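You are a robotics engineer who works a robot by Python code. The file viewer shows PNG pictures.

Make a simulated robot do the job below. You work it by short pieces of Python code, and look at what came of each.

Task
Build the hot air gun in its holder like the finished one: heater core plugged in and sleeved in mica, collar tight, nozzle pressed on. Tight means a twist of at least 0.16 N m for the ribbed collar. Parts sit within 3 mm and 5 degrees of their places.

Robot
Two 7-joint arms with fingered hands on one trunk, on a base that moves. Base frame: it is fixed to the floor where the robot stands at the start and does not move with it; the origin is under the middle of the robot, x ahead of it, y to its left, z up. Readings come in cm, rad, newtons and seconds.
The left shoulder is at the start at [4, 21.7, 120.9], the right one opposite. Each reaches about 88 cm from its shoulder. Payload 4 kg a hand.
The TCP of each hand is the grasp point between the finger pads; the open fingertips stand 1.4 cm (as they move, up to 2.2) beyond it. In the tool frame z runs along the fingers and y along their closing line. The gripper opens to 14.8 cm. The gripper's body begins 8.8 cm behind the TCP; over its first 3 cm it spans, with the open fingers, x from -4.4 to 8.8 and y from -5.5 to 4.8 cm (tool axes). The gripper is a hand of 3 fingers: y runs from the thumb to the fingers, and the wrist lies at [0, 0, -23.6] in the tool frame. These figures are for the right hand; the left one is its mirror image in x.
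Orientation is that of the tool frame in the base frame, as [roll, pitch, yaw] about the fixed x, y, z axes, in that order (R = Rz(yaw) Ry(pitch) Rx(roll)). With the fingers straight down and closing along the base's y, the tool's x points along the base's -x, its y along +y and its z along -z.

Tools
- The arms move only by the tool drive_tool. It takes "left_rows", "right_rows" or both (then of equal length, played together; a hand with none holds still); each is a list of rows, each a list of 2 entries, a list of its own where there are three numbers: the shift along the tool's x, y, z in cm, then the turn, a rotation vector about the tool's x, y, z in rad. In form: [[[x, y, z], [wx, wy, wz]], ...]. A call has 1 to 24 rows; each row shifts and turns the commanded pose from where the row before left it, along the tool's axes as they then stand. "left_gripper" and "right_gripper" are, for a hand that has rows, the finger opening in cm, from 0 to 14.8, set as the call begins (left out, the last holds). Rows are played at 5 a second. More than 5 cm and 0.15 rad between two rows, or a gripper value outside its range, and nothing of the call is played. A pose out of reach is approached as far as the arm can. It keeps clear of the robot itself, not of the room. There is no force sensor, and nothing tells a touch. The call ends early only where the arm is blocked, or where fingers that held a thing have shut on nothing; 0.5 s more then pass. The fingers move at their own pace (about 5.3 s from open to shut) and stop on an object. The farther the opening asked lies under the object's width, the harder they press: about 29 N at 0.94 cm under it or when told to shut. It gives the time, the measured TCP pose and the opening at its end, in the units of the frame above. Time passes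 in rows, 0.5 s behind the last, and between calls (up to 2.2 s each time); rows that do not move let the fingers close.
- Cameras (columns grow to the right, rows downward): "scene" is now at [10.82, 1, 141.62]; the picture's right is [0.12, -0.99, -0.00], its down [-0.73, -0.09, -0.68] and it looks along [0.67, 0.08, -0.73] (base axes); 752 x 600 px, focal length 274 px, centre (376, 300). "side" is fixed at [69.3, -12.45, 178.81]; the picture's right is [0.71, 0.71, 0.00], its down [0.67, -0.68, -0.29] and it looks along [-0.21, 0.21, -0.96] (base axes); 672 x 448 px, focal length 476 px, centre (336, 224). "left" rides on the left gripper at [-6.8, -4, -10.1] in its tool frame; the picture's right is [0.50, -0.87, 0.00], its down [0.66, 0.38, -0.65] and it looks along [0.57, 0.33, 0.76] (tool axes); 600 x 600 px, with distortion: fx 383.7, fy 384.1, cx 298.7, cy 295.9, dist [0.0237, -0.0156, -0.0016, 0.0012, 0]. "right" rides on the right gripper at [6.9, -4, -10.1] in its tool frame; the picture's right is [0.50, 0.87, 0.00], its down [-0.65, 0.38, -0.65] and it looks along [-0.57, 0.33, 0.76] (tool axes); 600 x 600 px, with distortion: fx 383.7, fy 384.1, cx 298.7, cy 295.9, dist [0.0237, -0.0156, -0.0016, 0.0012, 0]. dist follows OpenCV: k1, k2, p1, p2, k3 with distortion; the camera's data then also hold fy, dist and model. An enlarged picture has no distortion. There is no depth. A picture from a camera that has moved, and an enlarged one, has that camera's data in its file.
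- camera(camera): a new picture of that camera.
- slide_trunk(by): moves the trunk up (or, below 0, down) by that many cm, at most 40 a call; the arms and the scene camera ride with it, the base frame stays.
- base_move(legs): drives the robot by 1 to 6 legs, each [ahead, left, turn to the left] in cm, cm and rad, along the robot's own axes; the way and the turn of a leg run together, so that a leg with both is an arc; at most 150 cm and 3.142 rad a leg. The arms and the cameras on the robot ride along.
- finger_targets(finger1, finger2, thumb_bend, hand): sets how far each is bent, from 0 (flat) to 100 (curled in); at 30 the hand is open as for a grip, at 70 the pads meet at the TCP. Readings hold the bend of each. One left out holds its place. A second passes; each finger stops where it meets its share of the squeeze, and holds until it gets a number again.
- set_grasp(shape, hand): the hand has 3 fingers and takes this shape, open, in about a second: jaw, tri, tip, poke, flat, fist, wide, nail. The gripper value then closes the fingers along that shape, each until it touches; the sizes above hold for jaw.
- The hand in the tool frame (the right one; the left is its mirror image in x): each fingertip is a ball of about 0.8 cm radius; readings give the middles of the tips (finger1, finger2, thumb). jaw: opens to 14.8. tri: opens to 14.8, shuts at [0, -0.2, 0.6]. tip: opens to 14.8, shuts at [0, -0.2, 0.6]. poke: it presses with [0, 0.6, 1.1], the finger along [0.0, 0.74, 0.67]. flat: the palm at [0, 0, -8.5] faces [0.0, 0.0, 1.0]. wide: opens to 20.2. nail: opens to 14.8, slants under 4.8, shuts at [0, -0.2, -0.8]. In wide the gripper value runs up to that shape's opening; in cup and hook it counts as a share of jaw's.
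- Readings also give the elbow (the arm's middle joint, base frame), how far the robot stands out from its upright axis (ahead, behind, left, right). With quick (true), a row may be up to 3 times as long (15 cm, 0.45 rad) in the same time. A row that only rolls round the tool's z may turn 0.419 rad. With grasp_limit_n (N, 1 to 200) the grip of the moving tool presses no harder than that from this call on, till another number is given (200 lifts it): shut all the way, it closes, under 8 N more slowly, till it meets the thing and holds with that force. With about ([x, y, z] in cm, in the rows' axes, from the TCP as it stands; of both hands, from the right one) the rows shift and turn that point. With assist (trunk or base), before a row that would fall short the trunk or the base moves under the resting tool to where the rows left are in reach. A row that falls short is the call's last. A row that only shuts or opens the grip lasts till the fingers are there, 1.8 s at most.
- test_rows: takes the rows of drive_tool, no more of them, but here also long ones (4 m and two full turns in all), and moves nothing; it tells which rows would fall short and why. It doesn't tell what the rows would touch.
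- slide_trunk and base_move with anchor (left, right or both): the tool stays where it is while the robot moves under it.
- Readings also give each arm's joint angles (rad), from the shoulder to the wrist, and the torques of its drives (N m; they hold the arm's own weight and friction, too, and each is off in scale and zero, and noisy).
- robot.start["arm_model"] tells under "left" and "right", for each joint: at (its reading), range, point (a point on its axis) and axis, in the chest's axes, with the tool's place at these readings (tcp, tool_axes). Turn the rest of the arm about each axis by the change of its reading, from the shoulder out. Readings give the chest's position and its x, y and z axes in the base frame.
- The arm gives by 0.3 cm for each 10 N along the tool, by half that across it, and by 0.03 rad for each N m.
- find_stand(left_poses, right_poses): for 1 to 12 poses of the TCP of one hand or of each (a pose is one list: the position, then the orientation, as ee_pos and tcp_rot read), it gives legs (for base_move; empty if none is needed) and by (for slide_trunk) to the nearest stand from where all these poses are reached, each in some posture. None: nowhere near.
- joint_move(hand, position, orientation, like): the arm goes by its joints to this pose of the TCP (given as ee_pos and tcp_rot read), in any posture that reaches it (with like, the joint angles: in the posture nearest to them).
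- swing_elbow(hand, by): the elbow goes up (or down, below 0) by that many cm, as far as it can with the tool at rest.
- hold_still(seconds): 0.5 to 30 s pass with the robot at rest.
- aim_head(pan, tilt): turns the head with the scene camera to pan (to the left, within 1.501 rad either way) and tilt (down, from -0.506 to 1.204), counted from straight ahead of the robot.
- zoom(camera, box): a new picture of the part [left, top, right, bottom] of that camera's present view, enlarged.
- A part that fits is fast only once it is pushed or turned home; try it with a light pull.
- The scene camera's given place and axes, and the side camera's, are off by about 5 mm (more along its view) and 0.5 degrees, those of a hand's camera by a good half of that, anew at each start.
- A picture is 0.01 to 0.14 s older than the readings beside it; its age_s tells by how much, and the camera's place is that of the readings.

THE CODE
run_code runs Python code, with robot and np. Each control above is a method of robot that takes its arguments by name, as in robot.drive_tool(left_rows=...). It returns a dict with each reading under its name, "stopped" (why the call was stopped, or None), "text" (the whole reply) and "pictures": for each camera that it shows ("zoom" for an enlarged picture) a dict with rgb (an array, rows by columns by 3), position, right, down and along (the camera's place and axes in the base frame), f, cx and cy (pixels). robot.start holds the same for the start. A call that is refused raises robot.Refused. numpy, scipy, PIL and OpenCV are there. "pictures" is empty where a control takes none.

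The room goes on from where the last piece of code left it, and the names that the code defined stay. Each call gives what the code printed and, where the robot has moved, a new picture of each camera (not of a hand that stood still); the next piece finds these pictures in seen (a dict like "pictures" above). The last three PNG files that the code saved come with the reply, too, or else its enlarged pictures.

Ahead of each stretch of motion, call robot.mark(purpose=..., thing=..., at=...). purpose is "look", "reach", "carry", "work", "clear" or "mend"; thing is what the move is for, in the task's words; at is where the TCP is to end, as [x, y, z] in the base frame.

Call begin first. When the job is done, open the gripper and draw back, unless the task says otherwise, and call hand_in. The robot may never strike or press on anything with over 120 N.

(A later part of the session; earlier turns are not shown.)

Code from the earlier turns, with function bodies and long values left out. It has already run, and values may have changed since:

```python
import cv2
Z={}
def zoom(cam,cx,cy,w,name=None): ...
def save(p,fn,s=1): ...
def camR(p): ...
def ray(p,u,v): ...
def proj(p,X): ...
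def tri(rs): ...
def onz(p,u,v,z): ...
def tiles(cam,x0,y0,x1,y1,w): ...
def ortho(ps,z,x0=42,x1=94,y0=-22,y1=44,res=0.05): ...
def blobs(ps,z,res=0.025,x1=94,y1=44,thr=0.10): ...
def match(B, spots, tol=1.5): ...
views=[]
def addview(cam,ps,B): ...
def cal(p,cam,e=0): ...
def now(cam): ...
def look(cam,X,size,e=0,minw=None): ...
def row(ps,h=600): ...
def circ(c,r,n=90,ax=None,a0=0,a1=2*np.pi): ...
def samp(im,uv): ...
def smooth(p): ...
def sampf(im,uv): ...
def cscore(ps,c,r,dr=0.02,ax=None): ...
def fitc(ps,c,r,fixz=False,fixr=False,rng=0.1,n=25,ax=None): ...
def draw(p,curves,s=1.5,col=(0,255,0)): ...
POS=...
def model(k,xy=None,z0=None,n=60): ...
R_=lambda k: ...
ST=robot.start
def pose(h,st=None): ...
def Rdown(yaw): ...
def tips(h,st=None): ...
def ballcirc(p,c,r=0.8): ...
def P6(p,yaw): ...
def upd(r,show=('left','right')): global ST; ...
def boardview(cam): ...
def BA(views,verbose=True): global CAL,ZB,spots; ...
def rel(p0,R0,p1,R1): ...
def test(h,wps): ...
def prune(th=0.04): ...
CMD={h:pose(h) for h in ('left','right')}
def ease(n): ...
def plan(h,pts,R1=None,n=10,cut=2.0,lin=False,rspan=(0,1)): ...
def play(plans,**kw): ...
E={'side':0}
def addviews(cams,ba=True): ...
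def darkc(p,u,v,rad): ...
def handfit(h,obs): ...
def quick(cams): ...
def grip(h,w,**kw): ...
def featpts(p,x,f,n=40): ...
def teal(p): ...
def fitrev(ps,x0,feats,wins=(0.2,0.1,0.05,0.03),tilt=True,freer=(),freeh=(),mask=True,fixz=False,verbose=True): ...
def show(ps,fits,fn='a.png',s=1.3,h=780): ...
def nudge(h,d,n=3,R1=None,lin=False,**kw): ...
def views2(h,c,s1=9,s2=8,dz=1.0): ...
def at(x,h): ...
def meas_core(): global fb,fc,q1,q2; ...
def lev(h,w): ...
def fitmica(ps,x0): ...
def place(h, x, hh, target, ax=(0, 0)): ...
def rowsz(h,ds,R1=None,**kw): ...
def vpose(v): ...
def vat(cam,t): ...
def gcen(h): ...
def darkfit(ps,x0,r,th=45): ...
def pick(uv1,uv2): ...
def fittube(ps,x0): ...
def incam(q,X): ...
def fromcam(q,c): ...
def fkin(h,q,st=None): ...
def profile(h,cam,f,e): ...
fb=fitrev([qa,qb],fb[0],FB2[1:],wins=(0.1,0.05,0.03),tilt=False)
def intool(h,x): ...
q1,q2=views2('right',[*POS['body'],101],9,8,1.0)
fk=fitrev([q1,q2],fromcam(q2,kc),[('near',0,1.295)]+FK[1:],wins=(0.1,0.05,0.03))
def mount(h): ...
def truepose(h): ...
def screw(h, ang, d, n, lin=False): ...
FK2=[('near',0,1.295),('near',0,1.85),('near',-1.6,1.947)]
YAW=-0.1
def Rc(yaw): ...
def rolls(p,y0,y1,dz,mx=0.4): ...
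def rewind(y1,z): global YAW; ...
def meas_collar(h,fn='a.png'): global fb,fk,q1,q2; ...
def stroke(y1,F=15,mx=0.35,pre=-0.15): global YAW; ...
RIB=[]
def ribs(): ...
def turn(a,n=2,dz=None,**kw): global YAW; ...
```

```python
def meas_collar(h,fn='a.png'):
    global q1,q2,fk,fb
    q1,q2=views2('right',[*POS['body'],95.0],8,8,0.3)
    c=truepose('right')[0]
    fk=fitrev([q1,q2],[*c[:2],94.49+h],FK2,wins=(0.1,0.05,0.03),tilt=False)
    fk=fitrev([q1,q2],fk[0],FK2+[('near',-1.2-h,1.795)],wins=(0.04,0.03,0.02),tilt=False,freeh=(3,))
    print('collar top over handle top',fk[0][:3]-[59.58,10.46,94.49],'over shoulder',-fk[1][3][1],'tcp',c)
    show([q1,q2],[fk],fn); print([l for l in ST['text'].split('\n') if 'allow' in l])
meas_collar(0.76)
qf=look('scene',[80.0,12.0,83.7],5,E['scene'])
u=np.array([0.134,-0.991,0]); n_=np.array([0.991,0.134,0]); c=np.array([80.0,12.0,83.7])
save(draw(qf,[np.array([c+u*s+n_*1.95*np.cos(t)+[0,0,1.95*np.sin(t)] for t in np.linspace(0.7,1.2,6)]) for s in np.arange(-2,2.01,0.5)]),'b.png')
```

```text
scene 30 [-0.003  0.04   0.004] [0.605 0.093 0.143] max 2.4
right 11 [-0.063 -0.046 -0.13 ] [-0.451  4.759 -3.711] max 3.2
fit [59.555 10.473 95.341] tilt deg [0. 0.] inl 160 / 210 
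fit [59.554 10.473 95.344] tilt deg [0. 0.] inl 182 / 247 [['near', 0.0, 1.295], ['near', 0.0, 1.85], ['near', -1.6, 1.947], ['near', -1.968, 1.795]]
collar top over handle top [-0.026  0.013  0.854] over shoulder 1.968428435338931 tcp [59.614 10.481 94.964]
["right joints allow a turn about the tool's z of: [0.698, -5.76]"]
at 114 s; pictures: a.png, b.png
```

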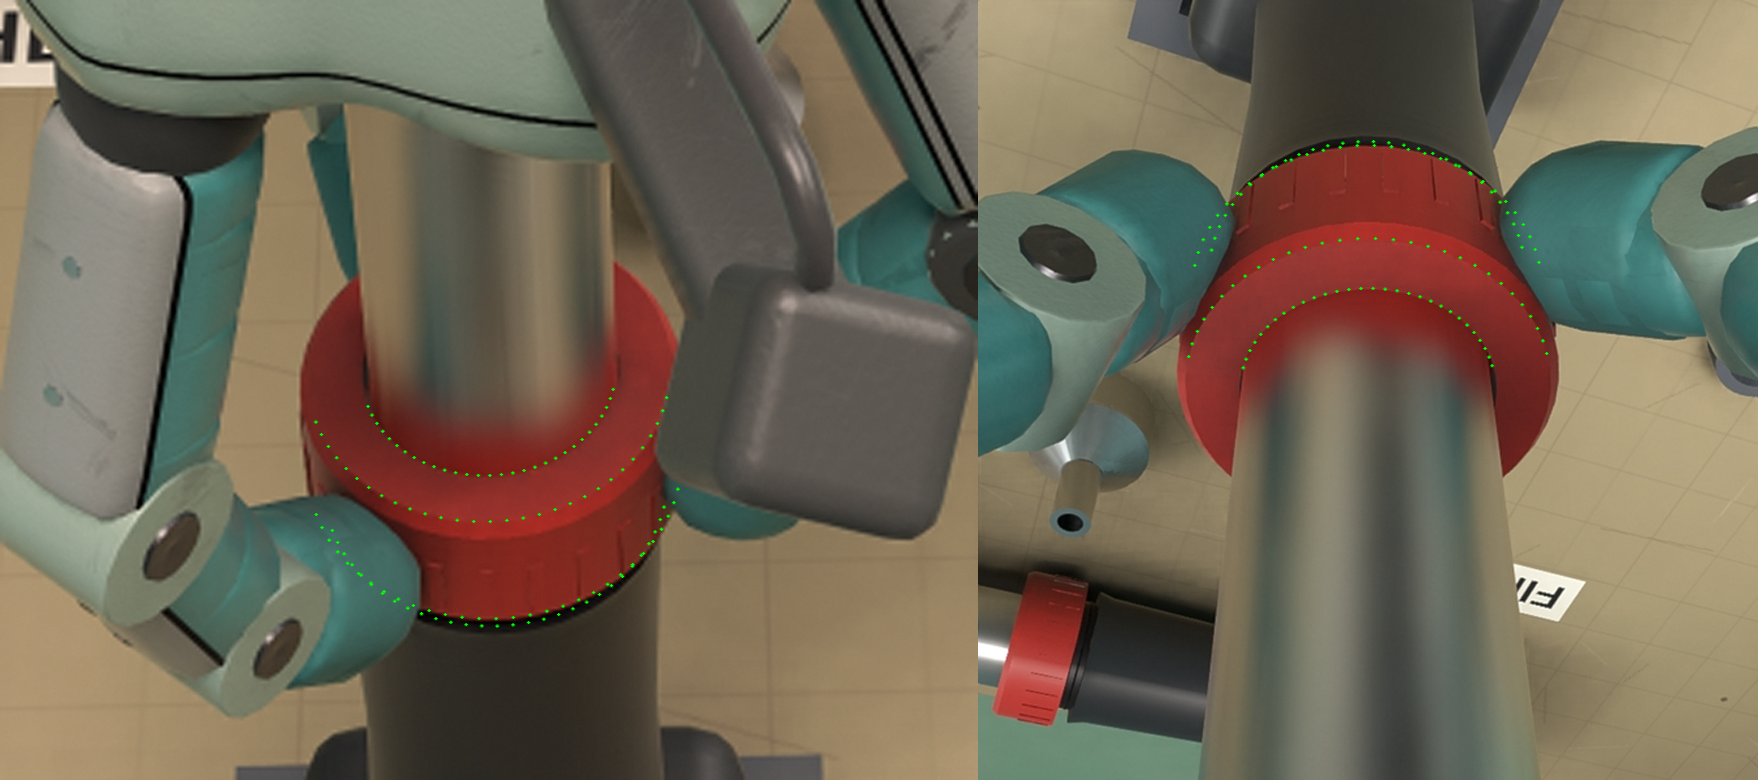

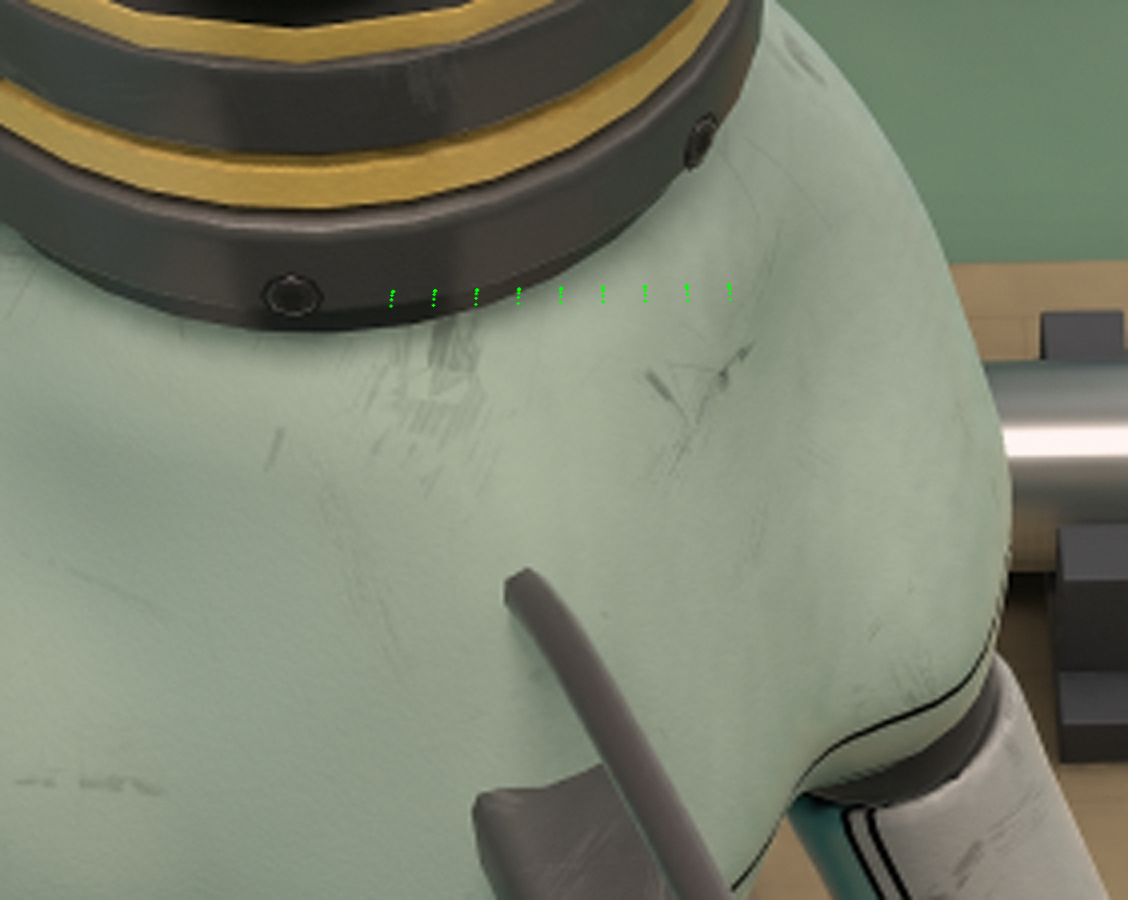

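```python
r=rewind(3.3,94.98)
r=stroke(2.8,F=12,mx=0.15)
RIB=[]; ribs()
for i in range(6):
    if r['right_joint torques'][6]>0.06 or r['stopped']: break
    r=turn(0.39,3); ribs()
save(np.vstack([x[1]['rgb'][170:370,:] for x in RIB]),'b.png',1.3)
```

```text
t 117.6 stopped None
right [59.54, 10.6, 94.99] [-3.138, 0.0, 0.157] w 4.81 bend [57.0, 57.0, 57.0] 
  tips [[2.85, 1.57, 0.62], [-2.86, 1.6, 0.57], [0.06, -3.3, 0.62]] 
  q [1.702, 0.033, -1.799, 1.67, -1.936, 1.588, -0.59] tau [17.09, 0.39, 5.69, -3.23, -0.14, -0.08, -0.16]
  err right [ 0.   -0.02  0.01] [-0.001  0.003 -0.001] chest [17.05, 3.32, 120.78]
t 121.1 stopped None
right [59.42, 10.52, 94.93] [-3.139, -0.003, -0.344] w 3.28 bend [61.0, 61.0, 61.0] 
  tips [[2.11, 1.2, 0.5], [-2.11, 1.24, 0.56], [0.0, -2.41, 0.6]] 
  q [1.656, 0.042, -1.749, 1.67, -2.009, 1.658, -0.11] tau [16.98, -0.29, 4.6, -3.57, -0.24, 0.21, -0.04]
  err right [-0.12  -0.1    0.124] [-0.004 -0.002 -0.002] chest [17.02, 3.32, 120.83]
t 122.4 stopped None
right [59.45, 10.5, 94.92] [-3.139, 0.002, -0.736] w 3.23 bend [61.0, 61.0, 62.0] 
  tips [[2.11, 1.2, 0.5], [-2.11, 1.24, 0.56], [0.02, -2.32, 0.6]] 
  q [1.628, 0.047, -1.716, 1.669, -2.051, 1.703, 0.26] tau [16.38, 0.74, 4.26, -2.98, -0.27, 0.37, -0.03]
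  err right [-0.09  -0.12   0.132] [-0.002  0.002 -0.004] chest [17.09, 3.29, 120.77]
t 123.7 stopped None
right [59.44, 10.51, 94.92] [-3.14, 0.002, -1.122] w 3.24 bend [61.0, 61.0, 62.0] 
  tips [[2.11, 1.2, 0.5], [-2.11, 1.24, 0.56], [0.0, -2.37, 0.61]] 
  q [1.6, 0.049, -1.679, 1.667, -2.098, 1.754, 0.625] tau [16.7, -0.92, 4.97, -3.25, -0.1, 0.19, -0.05]
  err right [-0.1   -0.11   0.151] [-0.003  0.001 -0.   ] chest [17.1, 3.27, 120.76]
t 125.0 stopped None
right [59.45, 10.49, 94.88] [3.142, 0.0, -1.513] w 3.27 bend [61.0, 61.0, 61.0] 
  tips [[2.11, 1.2, 0.5], [-2.11, 1.24, 0.56], [0.08, -2.3, 0.62]] 
  q [1.553, 0.052, -1.625, 1.667, -2.176, 1.833, 0.981] tau [15.84, -0.9, 4.5, -2.77, -0.07, 0.27, -0.05]
  err right [-0.09 -0.13  0.13] [-0.005  0.002 -0.001] chest [17.18, 3.3, 120.96]
t 126.1 stopped None
right [59.47, 10.44, 94.82] [3.141, 0.0, -1.898] w 3.26 bend [61.0, 61.0, 61.0] 
  tips [[2.11, 1.2, 0.5], [-2.11, 1.24, 0.56], [0.08, -2.3, 0.62]] 
  q [1.52, 0.052, -1.585, 1.669, -2.236, 1.894, 1.337] tau [15.64, -0.89, 4.53, -1.84, 0.14, 0.36, -0.03]
  err right [-0.07  -0.18   0.088] [-0.005  0.003  0.004] chest [17.21, 3.29, 120.96]
t 127.3 stopped None
right [59.51, 10.47, 94.8] [-3.139, -0.004, -2.285] w 3.26 bend [61.0, 62.0, 61.0] 
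  tips [[2.3, 1.04, 0.49], [-1.95, 1.32, 0.56], [0.08, -2.3, 0.62]] 
  q [1.485, 0.052, -1.541, 1.665, -2.299, 1.958, 1.686] tau [15.65, -1.69, 4.43, -2.24, 0.23, 0.55, 0.16]
  err right [-0.03  -0.15   0.087] [-0.01   0.003  0.007] chest [17.22, 3.31, 120.96]
at 127 s; pictures: scene, right, side, b.png
```

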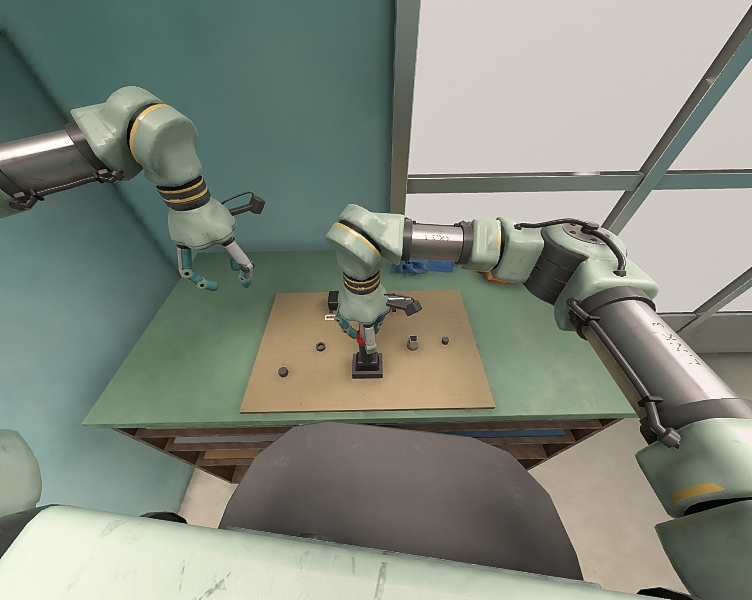

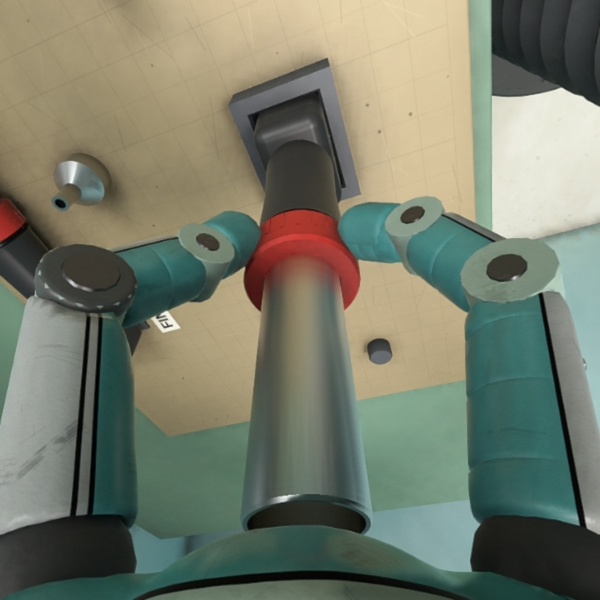

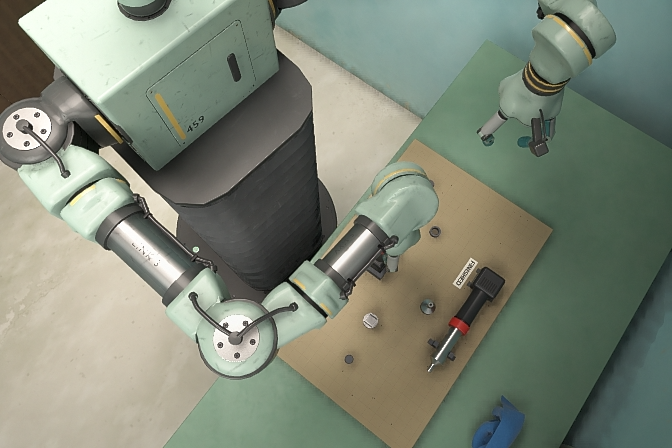

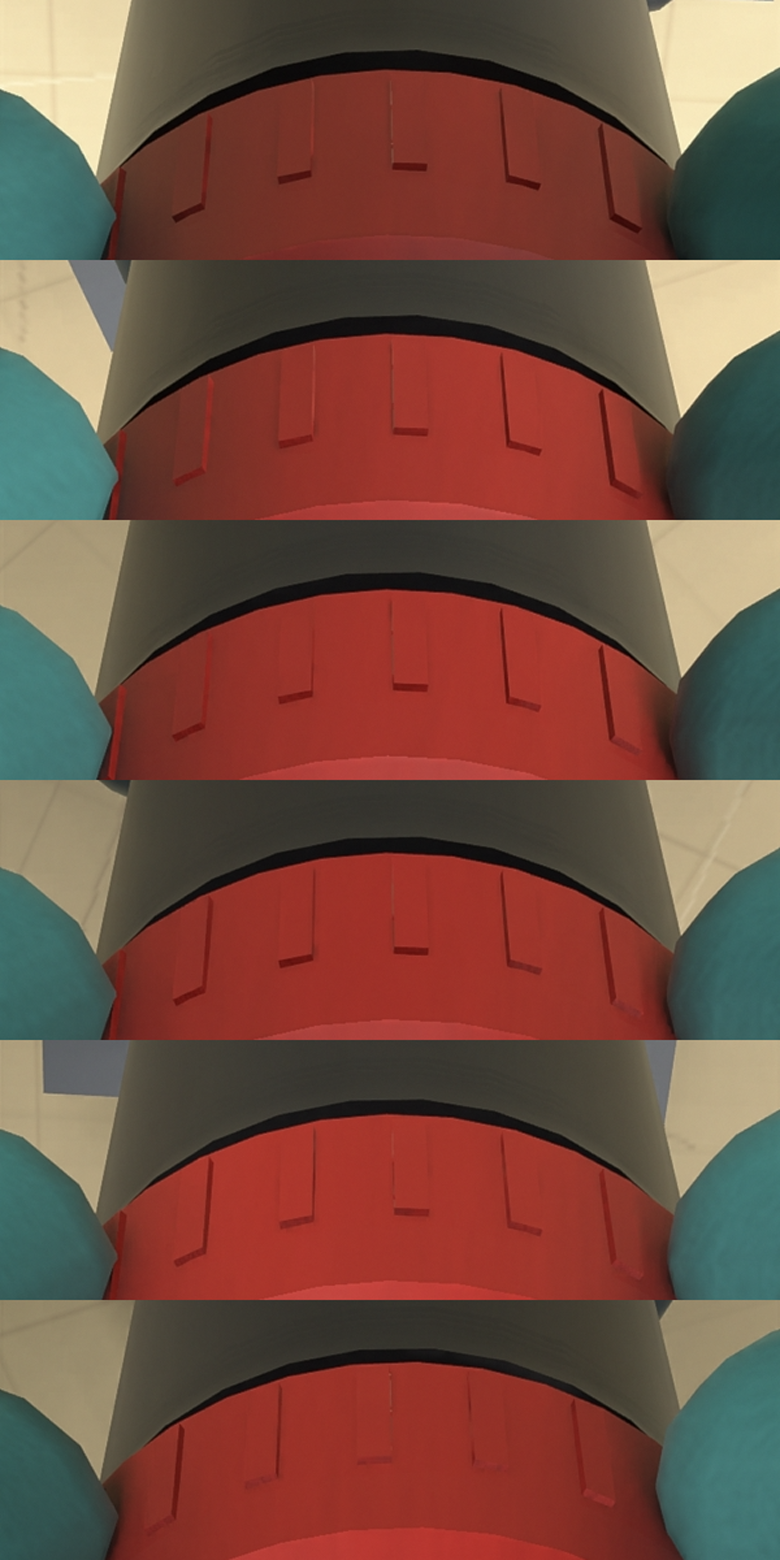

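```python
p,R=CMD['right']
r=play({'right':[(p,R),(p,R)]+[(p+[0,0,-0.02*k],Rc(YAW-0.04*k)) for k in (1,2,3)]},right_gripper=0.0,grasp_limit_n=22); YAW-=0.12
ribs()
save(np.vstack([x[1]['rgb'][170:370,:] for x in RIB[-3:]]),'b.png',1.3)
```

```text
t 128.9 stopped None
right [59.64, 10.58, 94.77] [-3.141, -0.002, -2.405] w 3.26 bend [62.0, 62.0, 61.0] 
  tips [[2.22, 1.14, 0.57], [-2.0, 1.23, 0.53], [0.08, -2.3, 0.62]] 
  q [1.473, 0.052, -1.527, 1.663, -2.32, 1.977, 1.791] tau [15.72, -1.47, 4.32, -2.5, -0.01, 0.31, 0.24]
  err right [ 0.1   -0.04   0.117] [-0.007  0.003  0.007] chest [17.18, 3.29, 120.96]
at 129 s; pictures: scene, right, side, b.png
```

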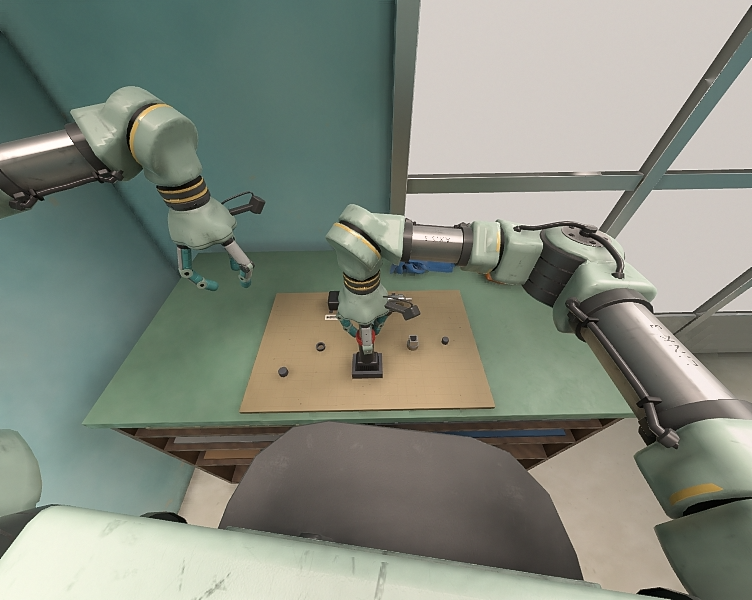

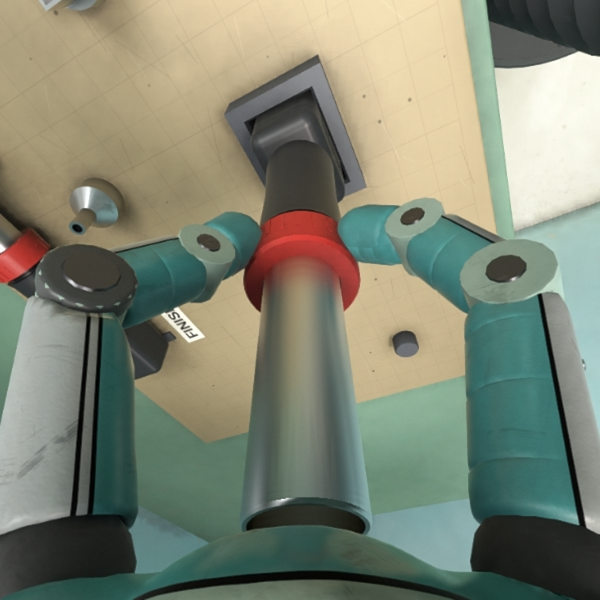

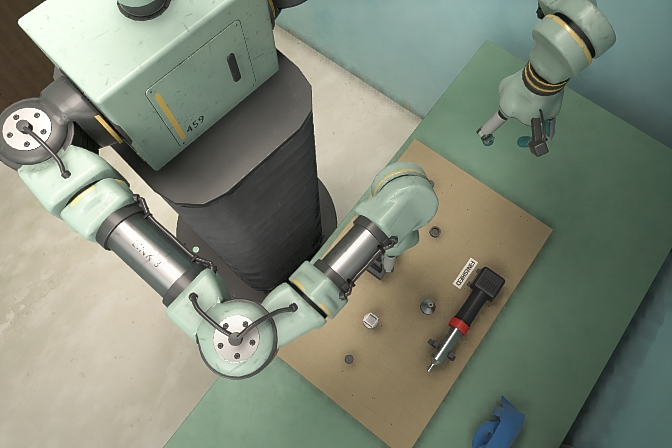

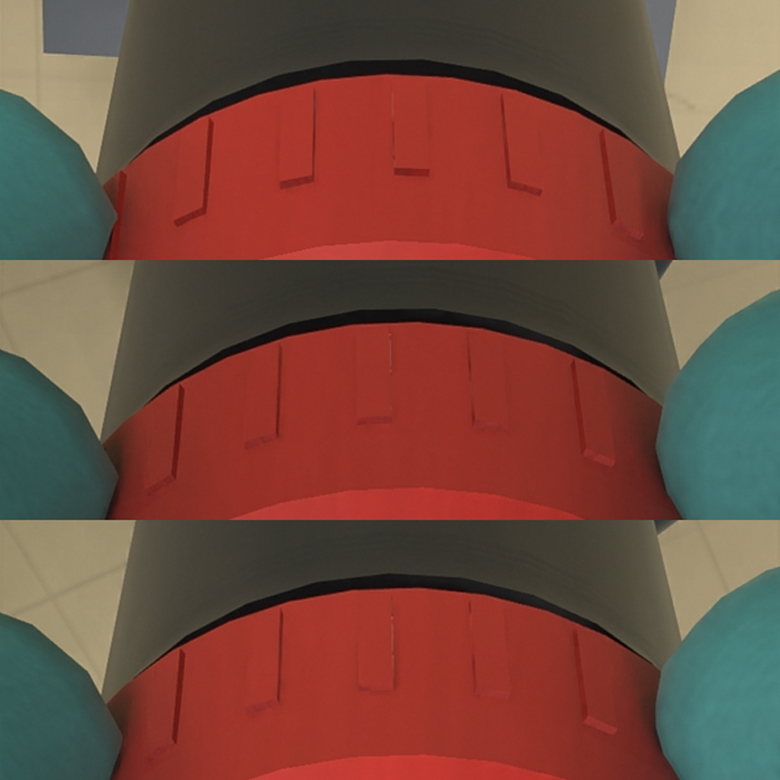

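```python
quick(['scene','right'])
c=[*POS['body'],84.5]
qa=look('scene',c,9,E['scene']); qb=look('right',c,10,E['right']); qc=look('side',c,9)
save(row([qa,qb,qc],600),'a.png')
def recal(p,cam,e): return cal(p,cam,e)
old=cal(Z['sc_body'],'scene',views[0]['e'])
def orth(p,z): return ortho([p],z,x0=54.5,x1=64.5,y0=5.5,y1=15.5,res=0.015)
M=cv2.getRotationMatrix2D((333,333),-7.7,1)
ims=[cv2.warpAffine(orth(p,85.5),M,(667,667)) for p in (old,qa,qb)]
save(np.clip((np.hstack(ims)/255.)**0.6*255,0,255).astype(np.uint8),'b.png')
```

```text
scene 30 [ 0.013 -0.043  0.01 ] [-0.596 -0.178  0.051] max 1.7
right 13 [-0.024  0.034 -0.066] [-0.37   1.646 -1.24 ] max 1.1
at 129 s; pictures: none, as the robot has not moved
```

View /workdir/runs/start0/a.png

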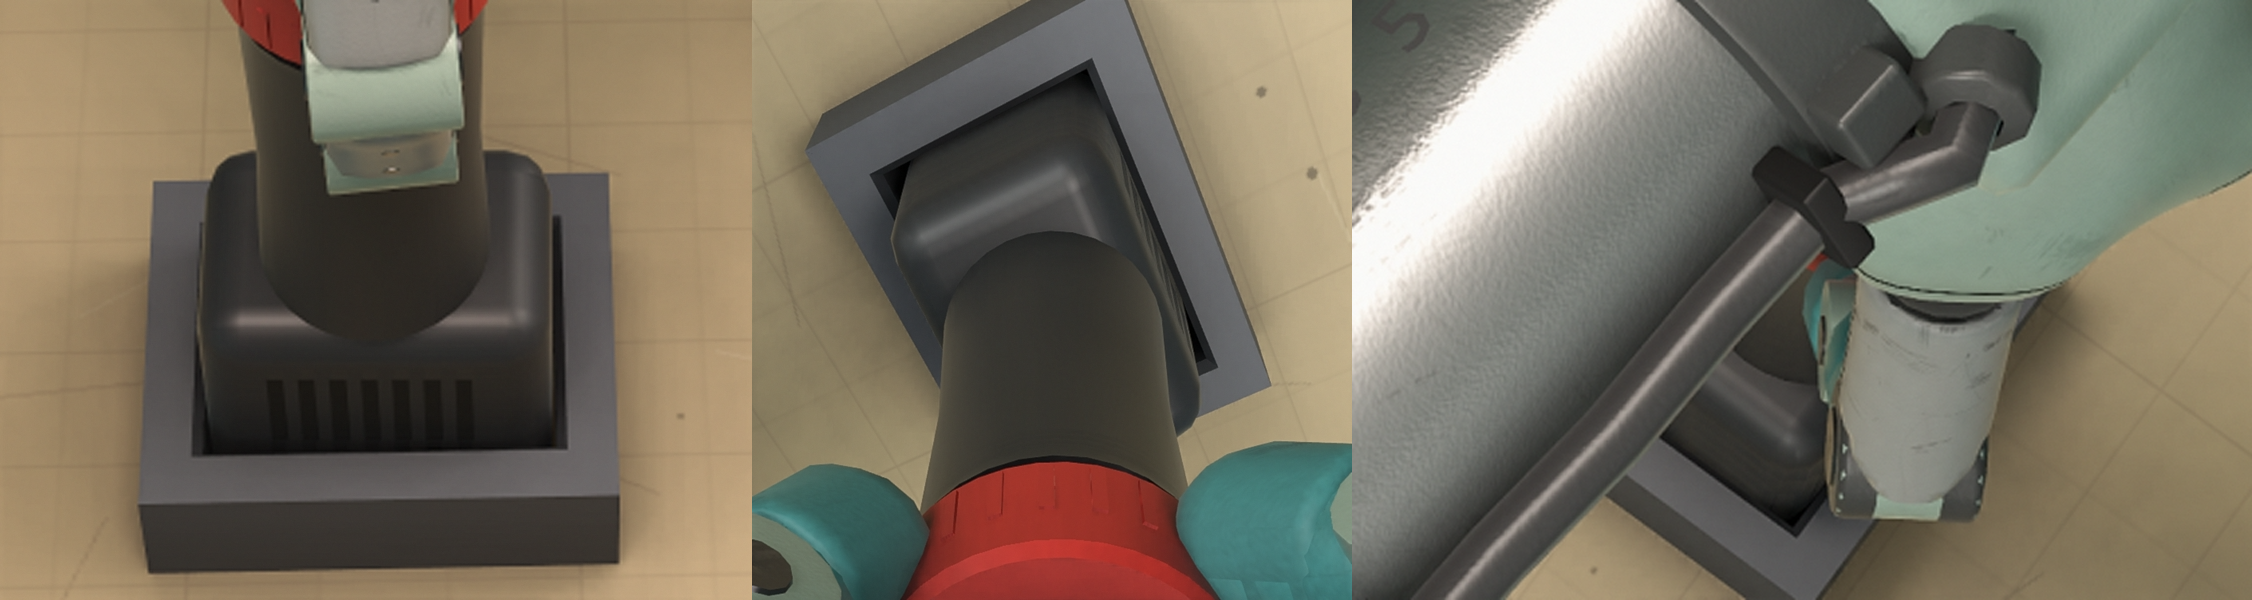

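View /workdir/runs/start0/b.png

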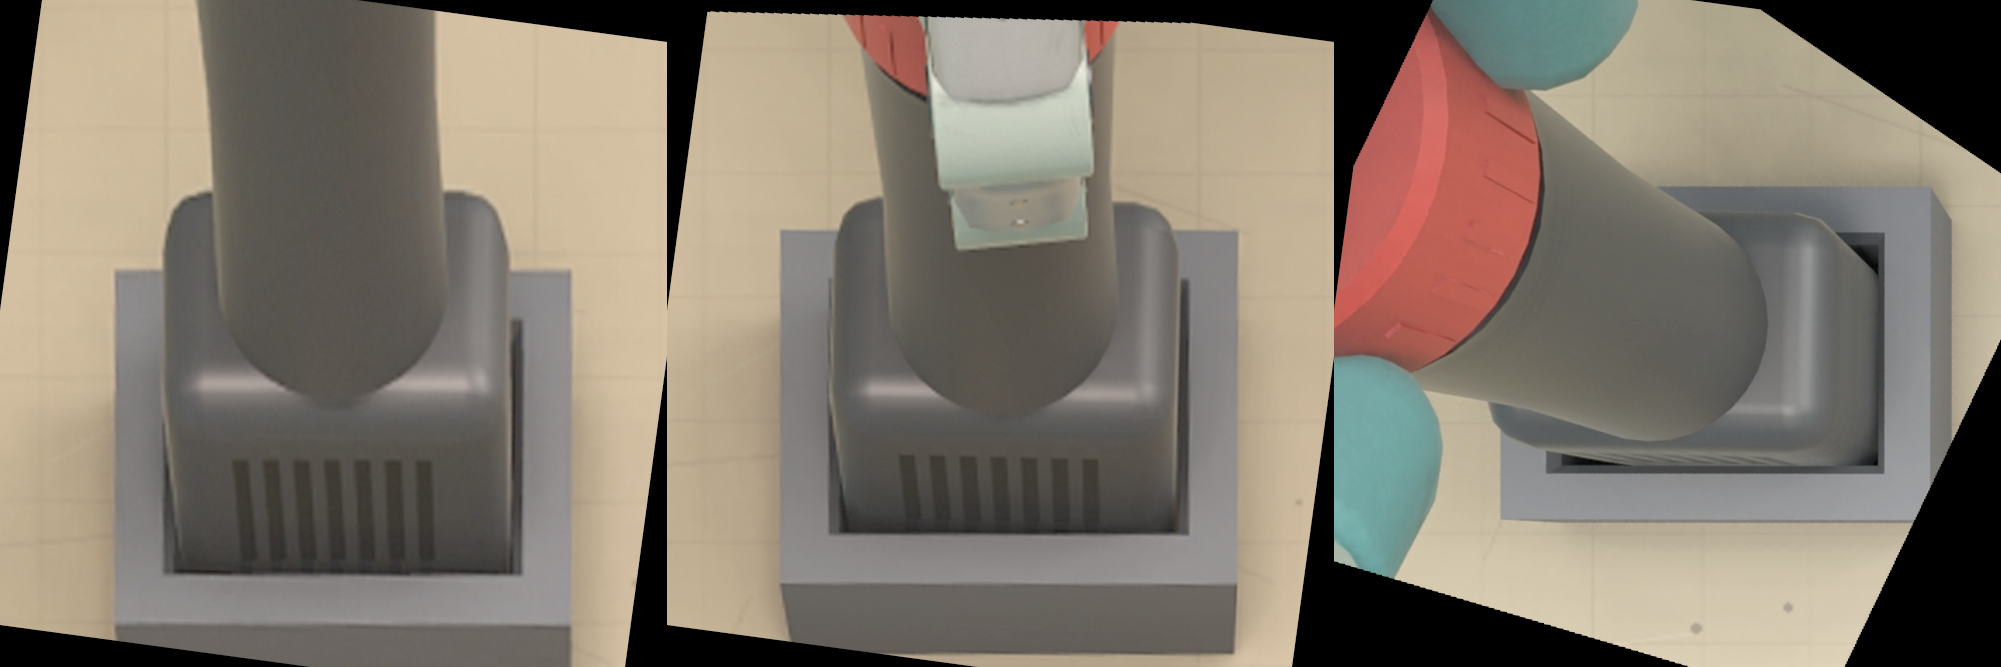

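```python
FN=[('all',0,0.289),('all',0,0.45),('most',-2.49,1.45)]
qn=look('right',[*POS['nozzle'],ZB+2],7,E['right']); qs=look('side',[*POS['nozzle'],ZB+2],7)
fn=fitrev([qn,qs],[*POS['nozzle'],ZB+3.78],FN,wins=(0.07,0.04,0.02),tilt=False,mask=False); show([qn,qs],[fn],'b.png')
robot.mark(purpose='clear',thing='ribbed collar',at=list(map(float,CMD['right'][0])))
r=grip('right',5.0)
ribs(); save(np.vstack([x[1]['rgb'][170:370,:] for x in RIB[-2:]]),'c.png',1.3)
tr=np.array([fn[0][0]-0.03,fn[0][1]+0.12,87.3]); c0=CMD['right'][0]
robot.mark(purpose='reach',thing='nozzle',at=list(map(float,tr)))
r=play({'right':plan('right',[[c0[0],c0[1],107],[tr[0]-4,tr[1],107],[tr[0],tr[1],98],tr],Rc(1.7),n=22,cut=2.8)},right_gripper=4.6)
q1,q2=views2('right',[*POS['nozzle'],ZB+2],9,8,0)
fn=fitrev([q1,q2],fn[0],FN,wins=(0.07,0.04,0.02),tilt=False,mask=False); show([q1,q2],[fn],'a.png')
print(gcen('right'),truepose('right')[1][:,2])
```

```text
fit [73.318 10.094 85.113] tilt deg [0. 0.] inl 221 / 245 
t 130.1 stopped None
right [59.54, 10.45, 94.56] [3.14, -0.003, -2.411] w 4.99 bend [57.0, 57.0, 57.0] 
  tips [[2.85, 1.62, 0.63], [-2.81, 1.74, 0.61], [-0.03, -3.28, 0.63]] 
  q [1.47, 0.052, -1.527, 1.667, -2.323, 1.977, 1.801] tau [17.81, -1.34, 5.56, -2.28, -0.08, 0.04, -0.14]
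  err right [ 0.    -0.17  -0.093] [-0.006  0.005  0.001] chest [17.2, 3.29, 120.96]
t 135.2 stopped None
right [73.38, 10.07, 87.18] [-3.137, -0.002, -1.442] w 4.65 bend [58.0, 58.0, 57.0] 
  tips [[2.7, 1.42, 0.64], [-2.55, 1.53, 0.53], [-0.01, -3.09, 0.59]] 
  q [1.449, -0.094, -1.709, 0.939, -2.107, 1.667, 0.412] tau [19.49, -1.53, 3.84, -2.37, -0.14, -0.05, -0.07]
  err right [ 0.092 -0.144 -0.12 ] [-0.006 -0.003 -0.   ] chest [17.13, 3.25, 120.72]
scene 31 [ 0.011 -0.026 -0.   ] [-0.326 -0.103  0.013] max 1.1
right 12 [ 0.059  0.069 -0.093] [0.266 1.381 1.554] max 1.2
fit [73.31 10.08 85.12] tilt deg [-0.  0.] inl 198 / 237 
[73.396 10.059 86.845] [ 0.003 -0.002 -1.   ]
at 135 s; pictures: scene, right, side, b.png, c.png, a.png
```

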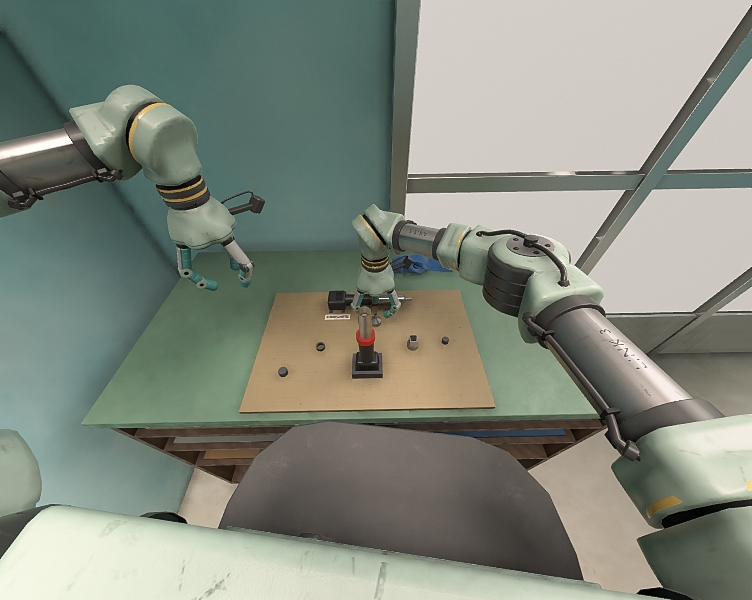

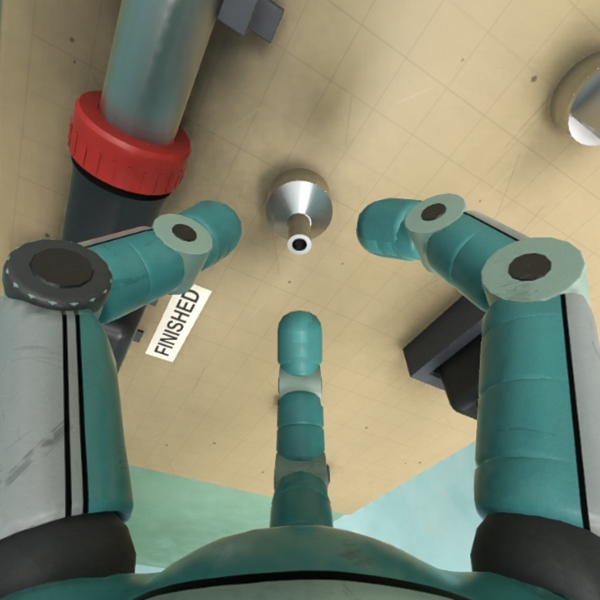

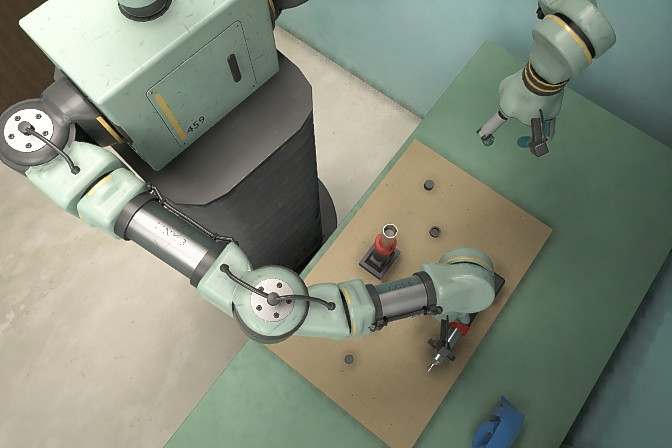

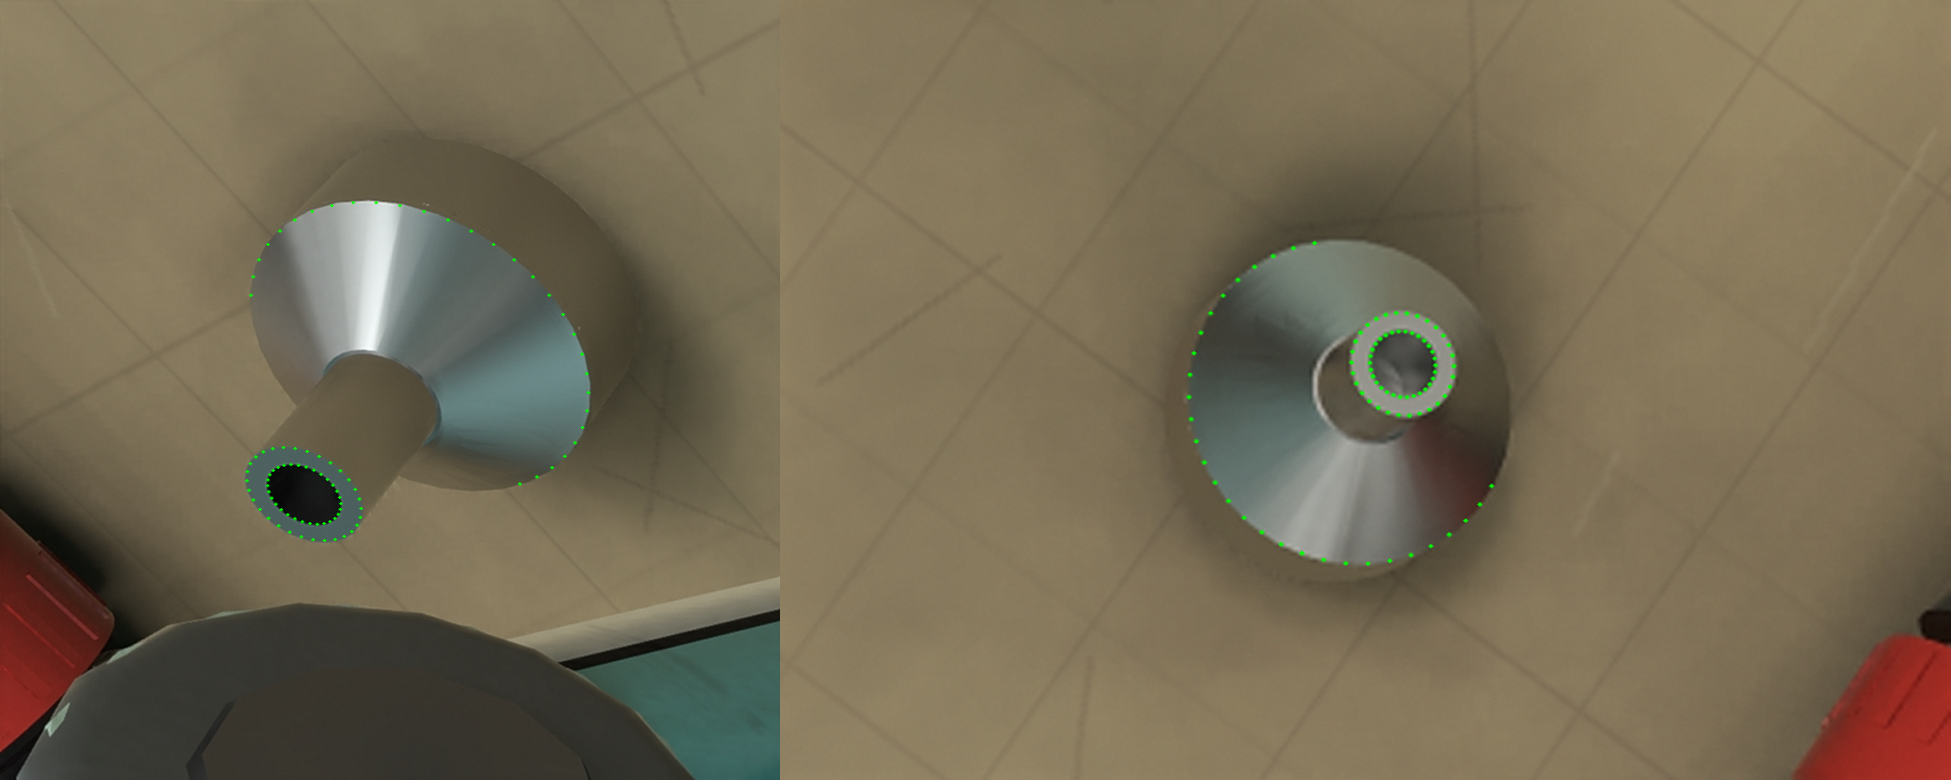

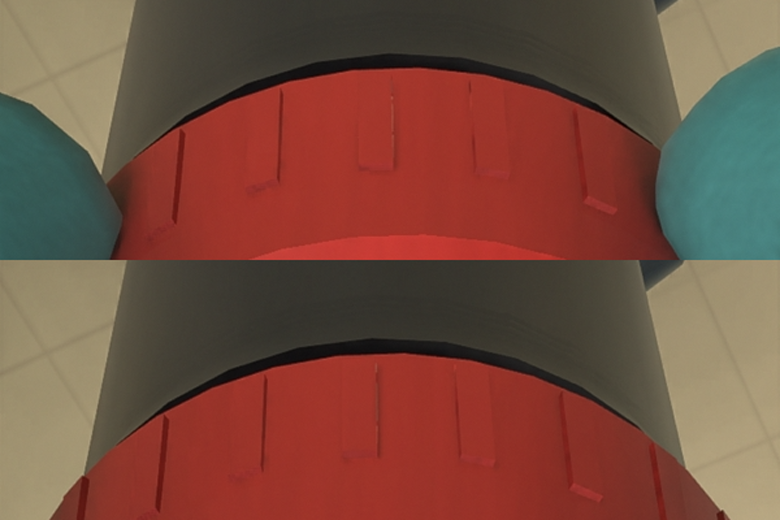

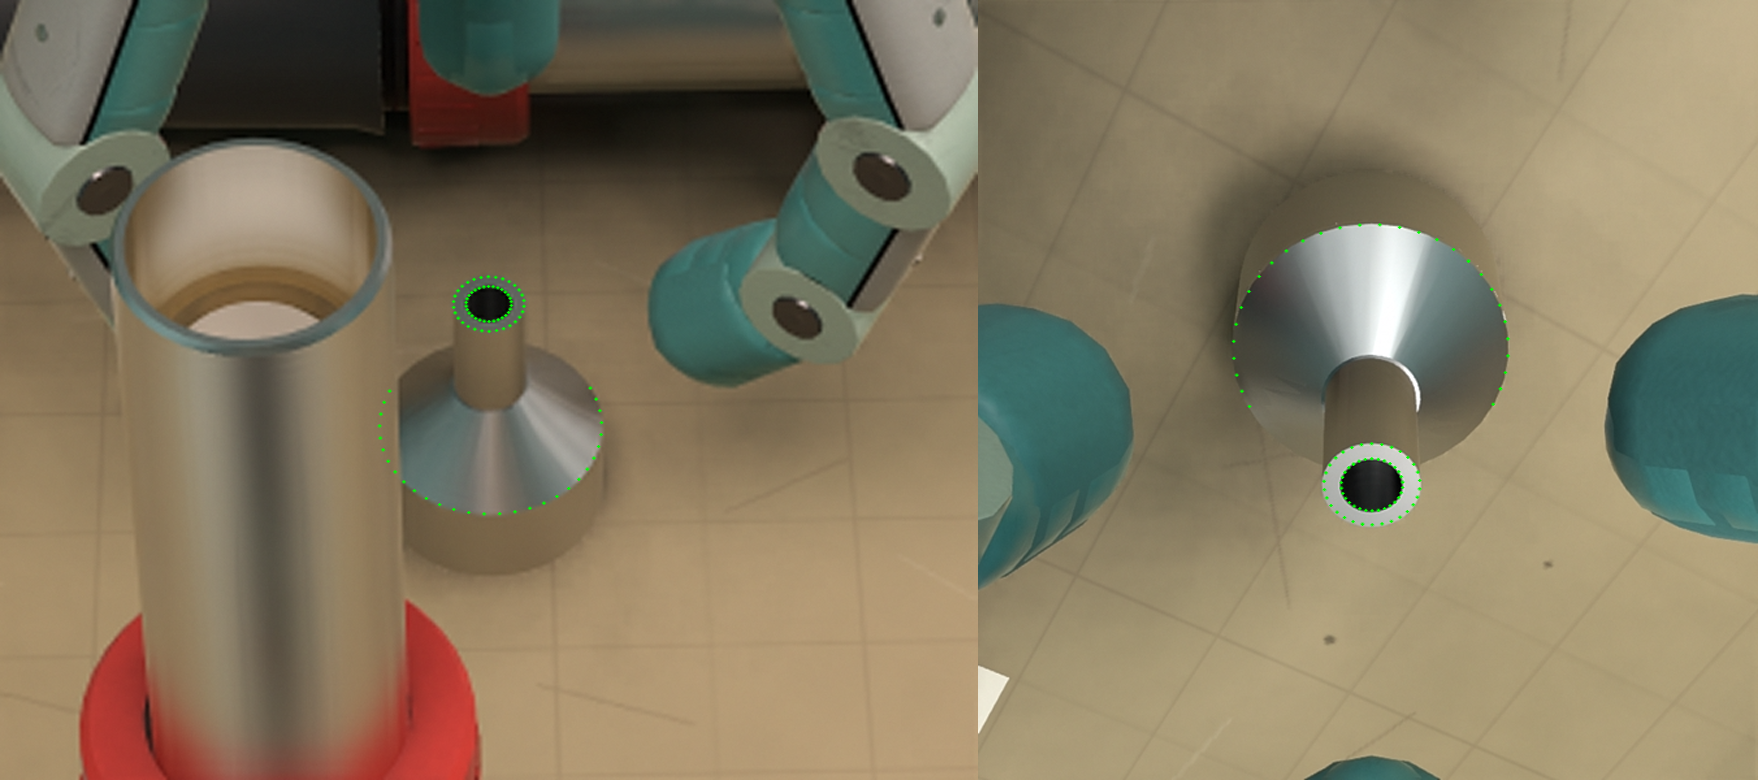

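```python
d=fn[0][:2]-gcen('right')[:2]; tr=CMD['right'][0]+[d[0],d[1],0]; tr[2]=82.8
robot.mark(purpose='reach',thing='nozzle',at=list(map(float,tr)))
r=play({'right':plan('right',[tr],Rc(0.75),n=14,rspan=(0,0.62))},right_gripper=3.7)
q1,q2=views2('right',[*POS['nozzle'],ZB+2],9,8,0)
fn=fitrev([q2],fn[0],FN,wins=(0.07,0.04,0.02),tilt=False,fixz=True); show([q1,q2],[fn],'a.png')
print(gcen('right'),truepose('right')[1][:,2])
```

```text
t 139.3 stopped None
right [73.34, 10.02, 82.78] [3.141, 0.005, -2.392] w 3.77 bend [60.0, 60.0, 60.0] 
  tips [[2.27, 1.33, 0.52], [-2.31, 1.31, 0.64], [0.05, -2.52, 0.64]] 
  q [1.314, -0.112, -1.595, 0.871, -2.285, 1.681, 1.314] tau [19.87, -2.34, 3.3, -1.52, -0.19, 0.12, -0.07]
  err right [ 0.139 -0.215 -0.02 ] [-0.001 -0.001 -0.   ] chest [17.13, 3.26, 120.73]
scene 31 [-0.002 -0.007 -0.005] [-0.028  0.085 -0.005] max 1.8
right 7 [-0.001  0.022  0.092] [-1.046  1.974  0.052] max 1.3
fit [73.307 10.087 85.12 ] tilt deg [-0.  0.] inl 84 / 86 
[73.313 10.074 82.346] [ 0.003  0.002 -1.   ]
at 139 s; pictures: scene, right, side, a.png
```

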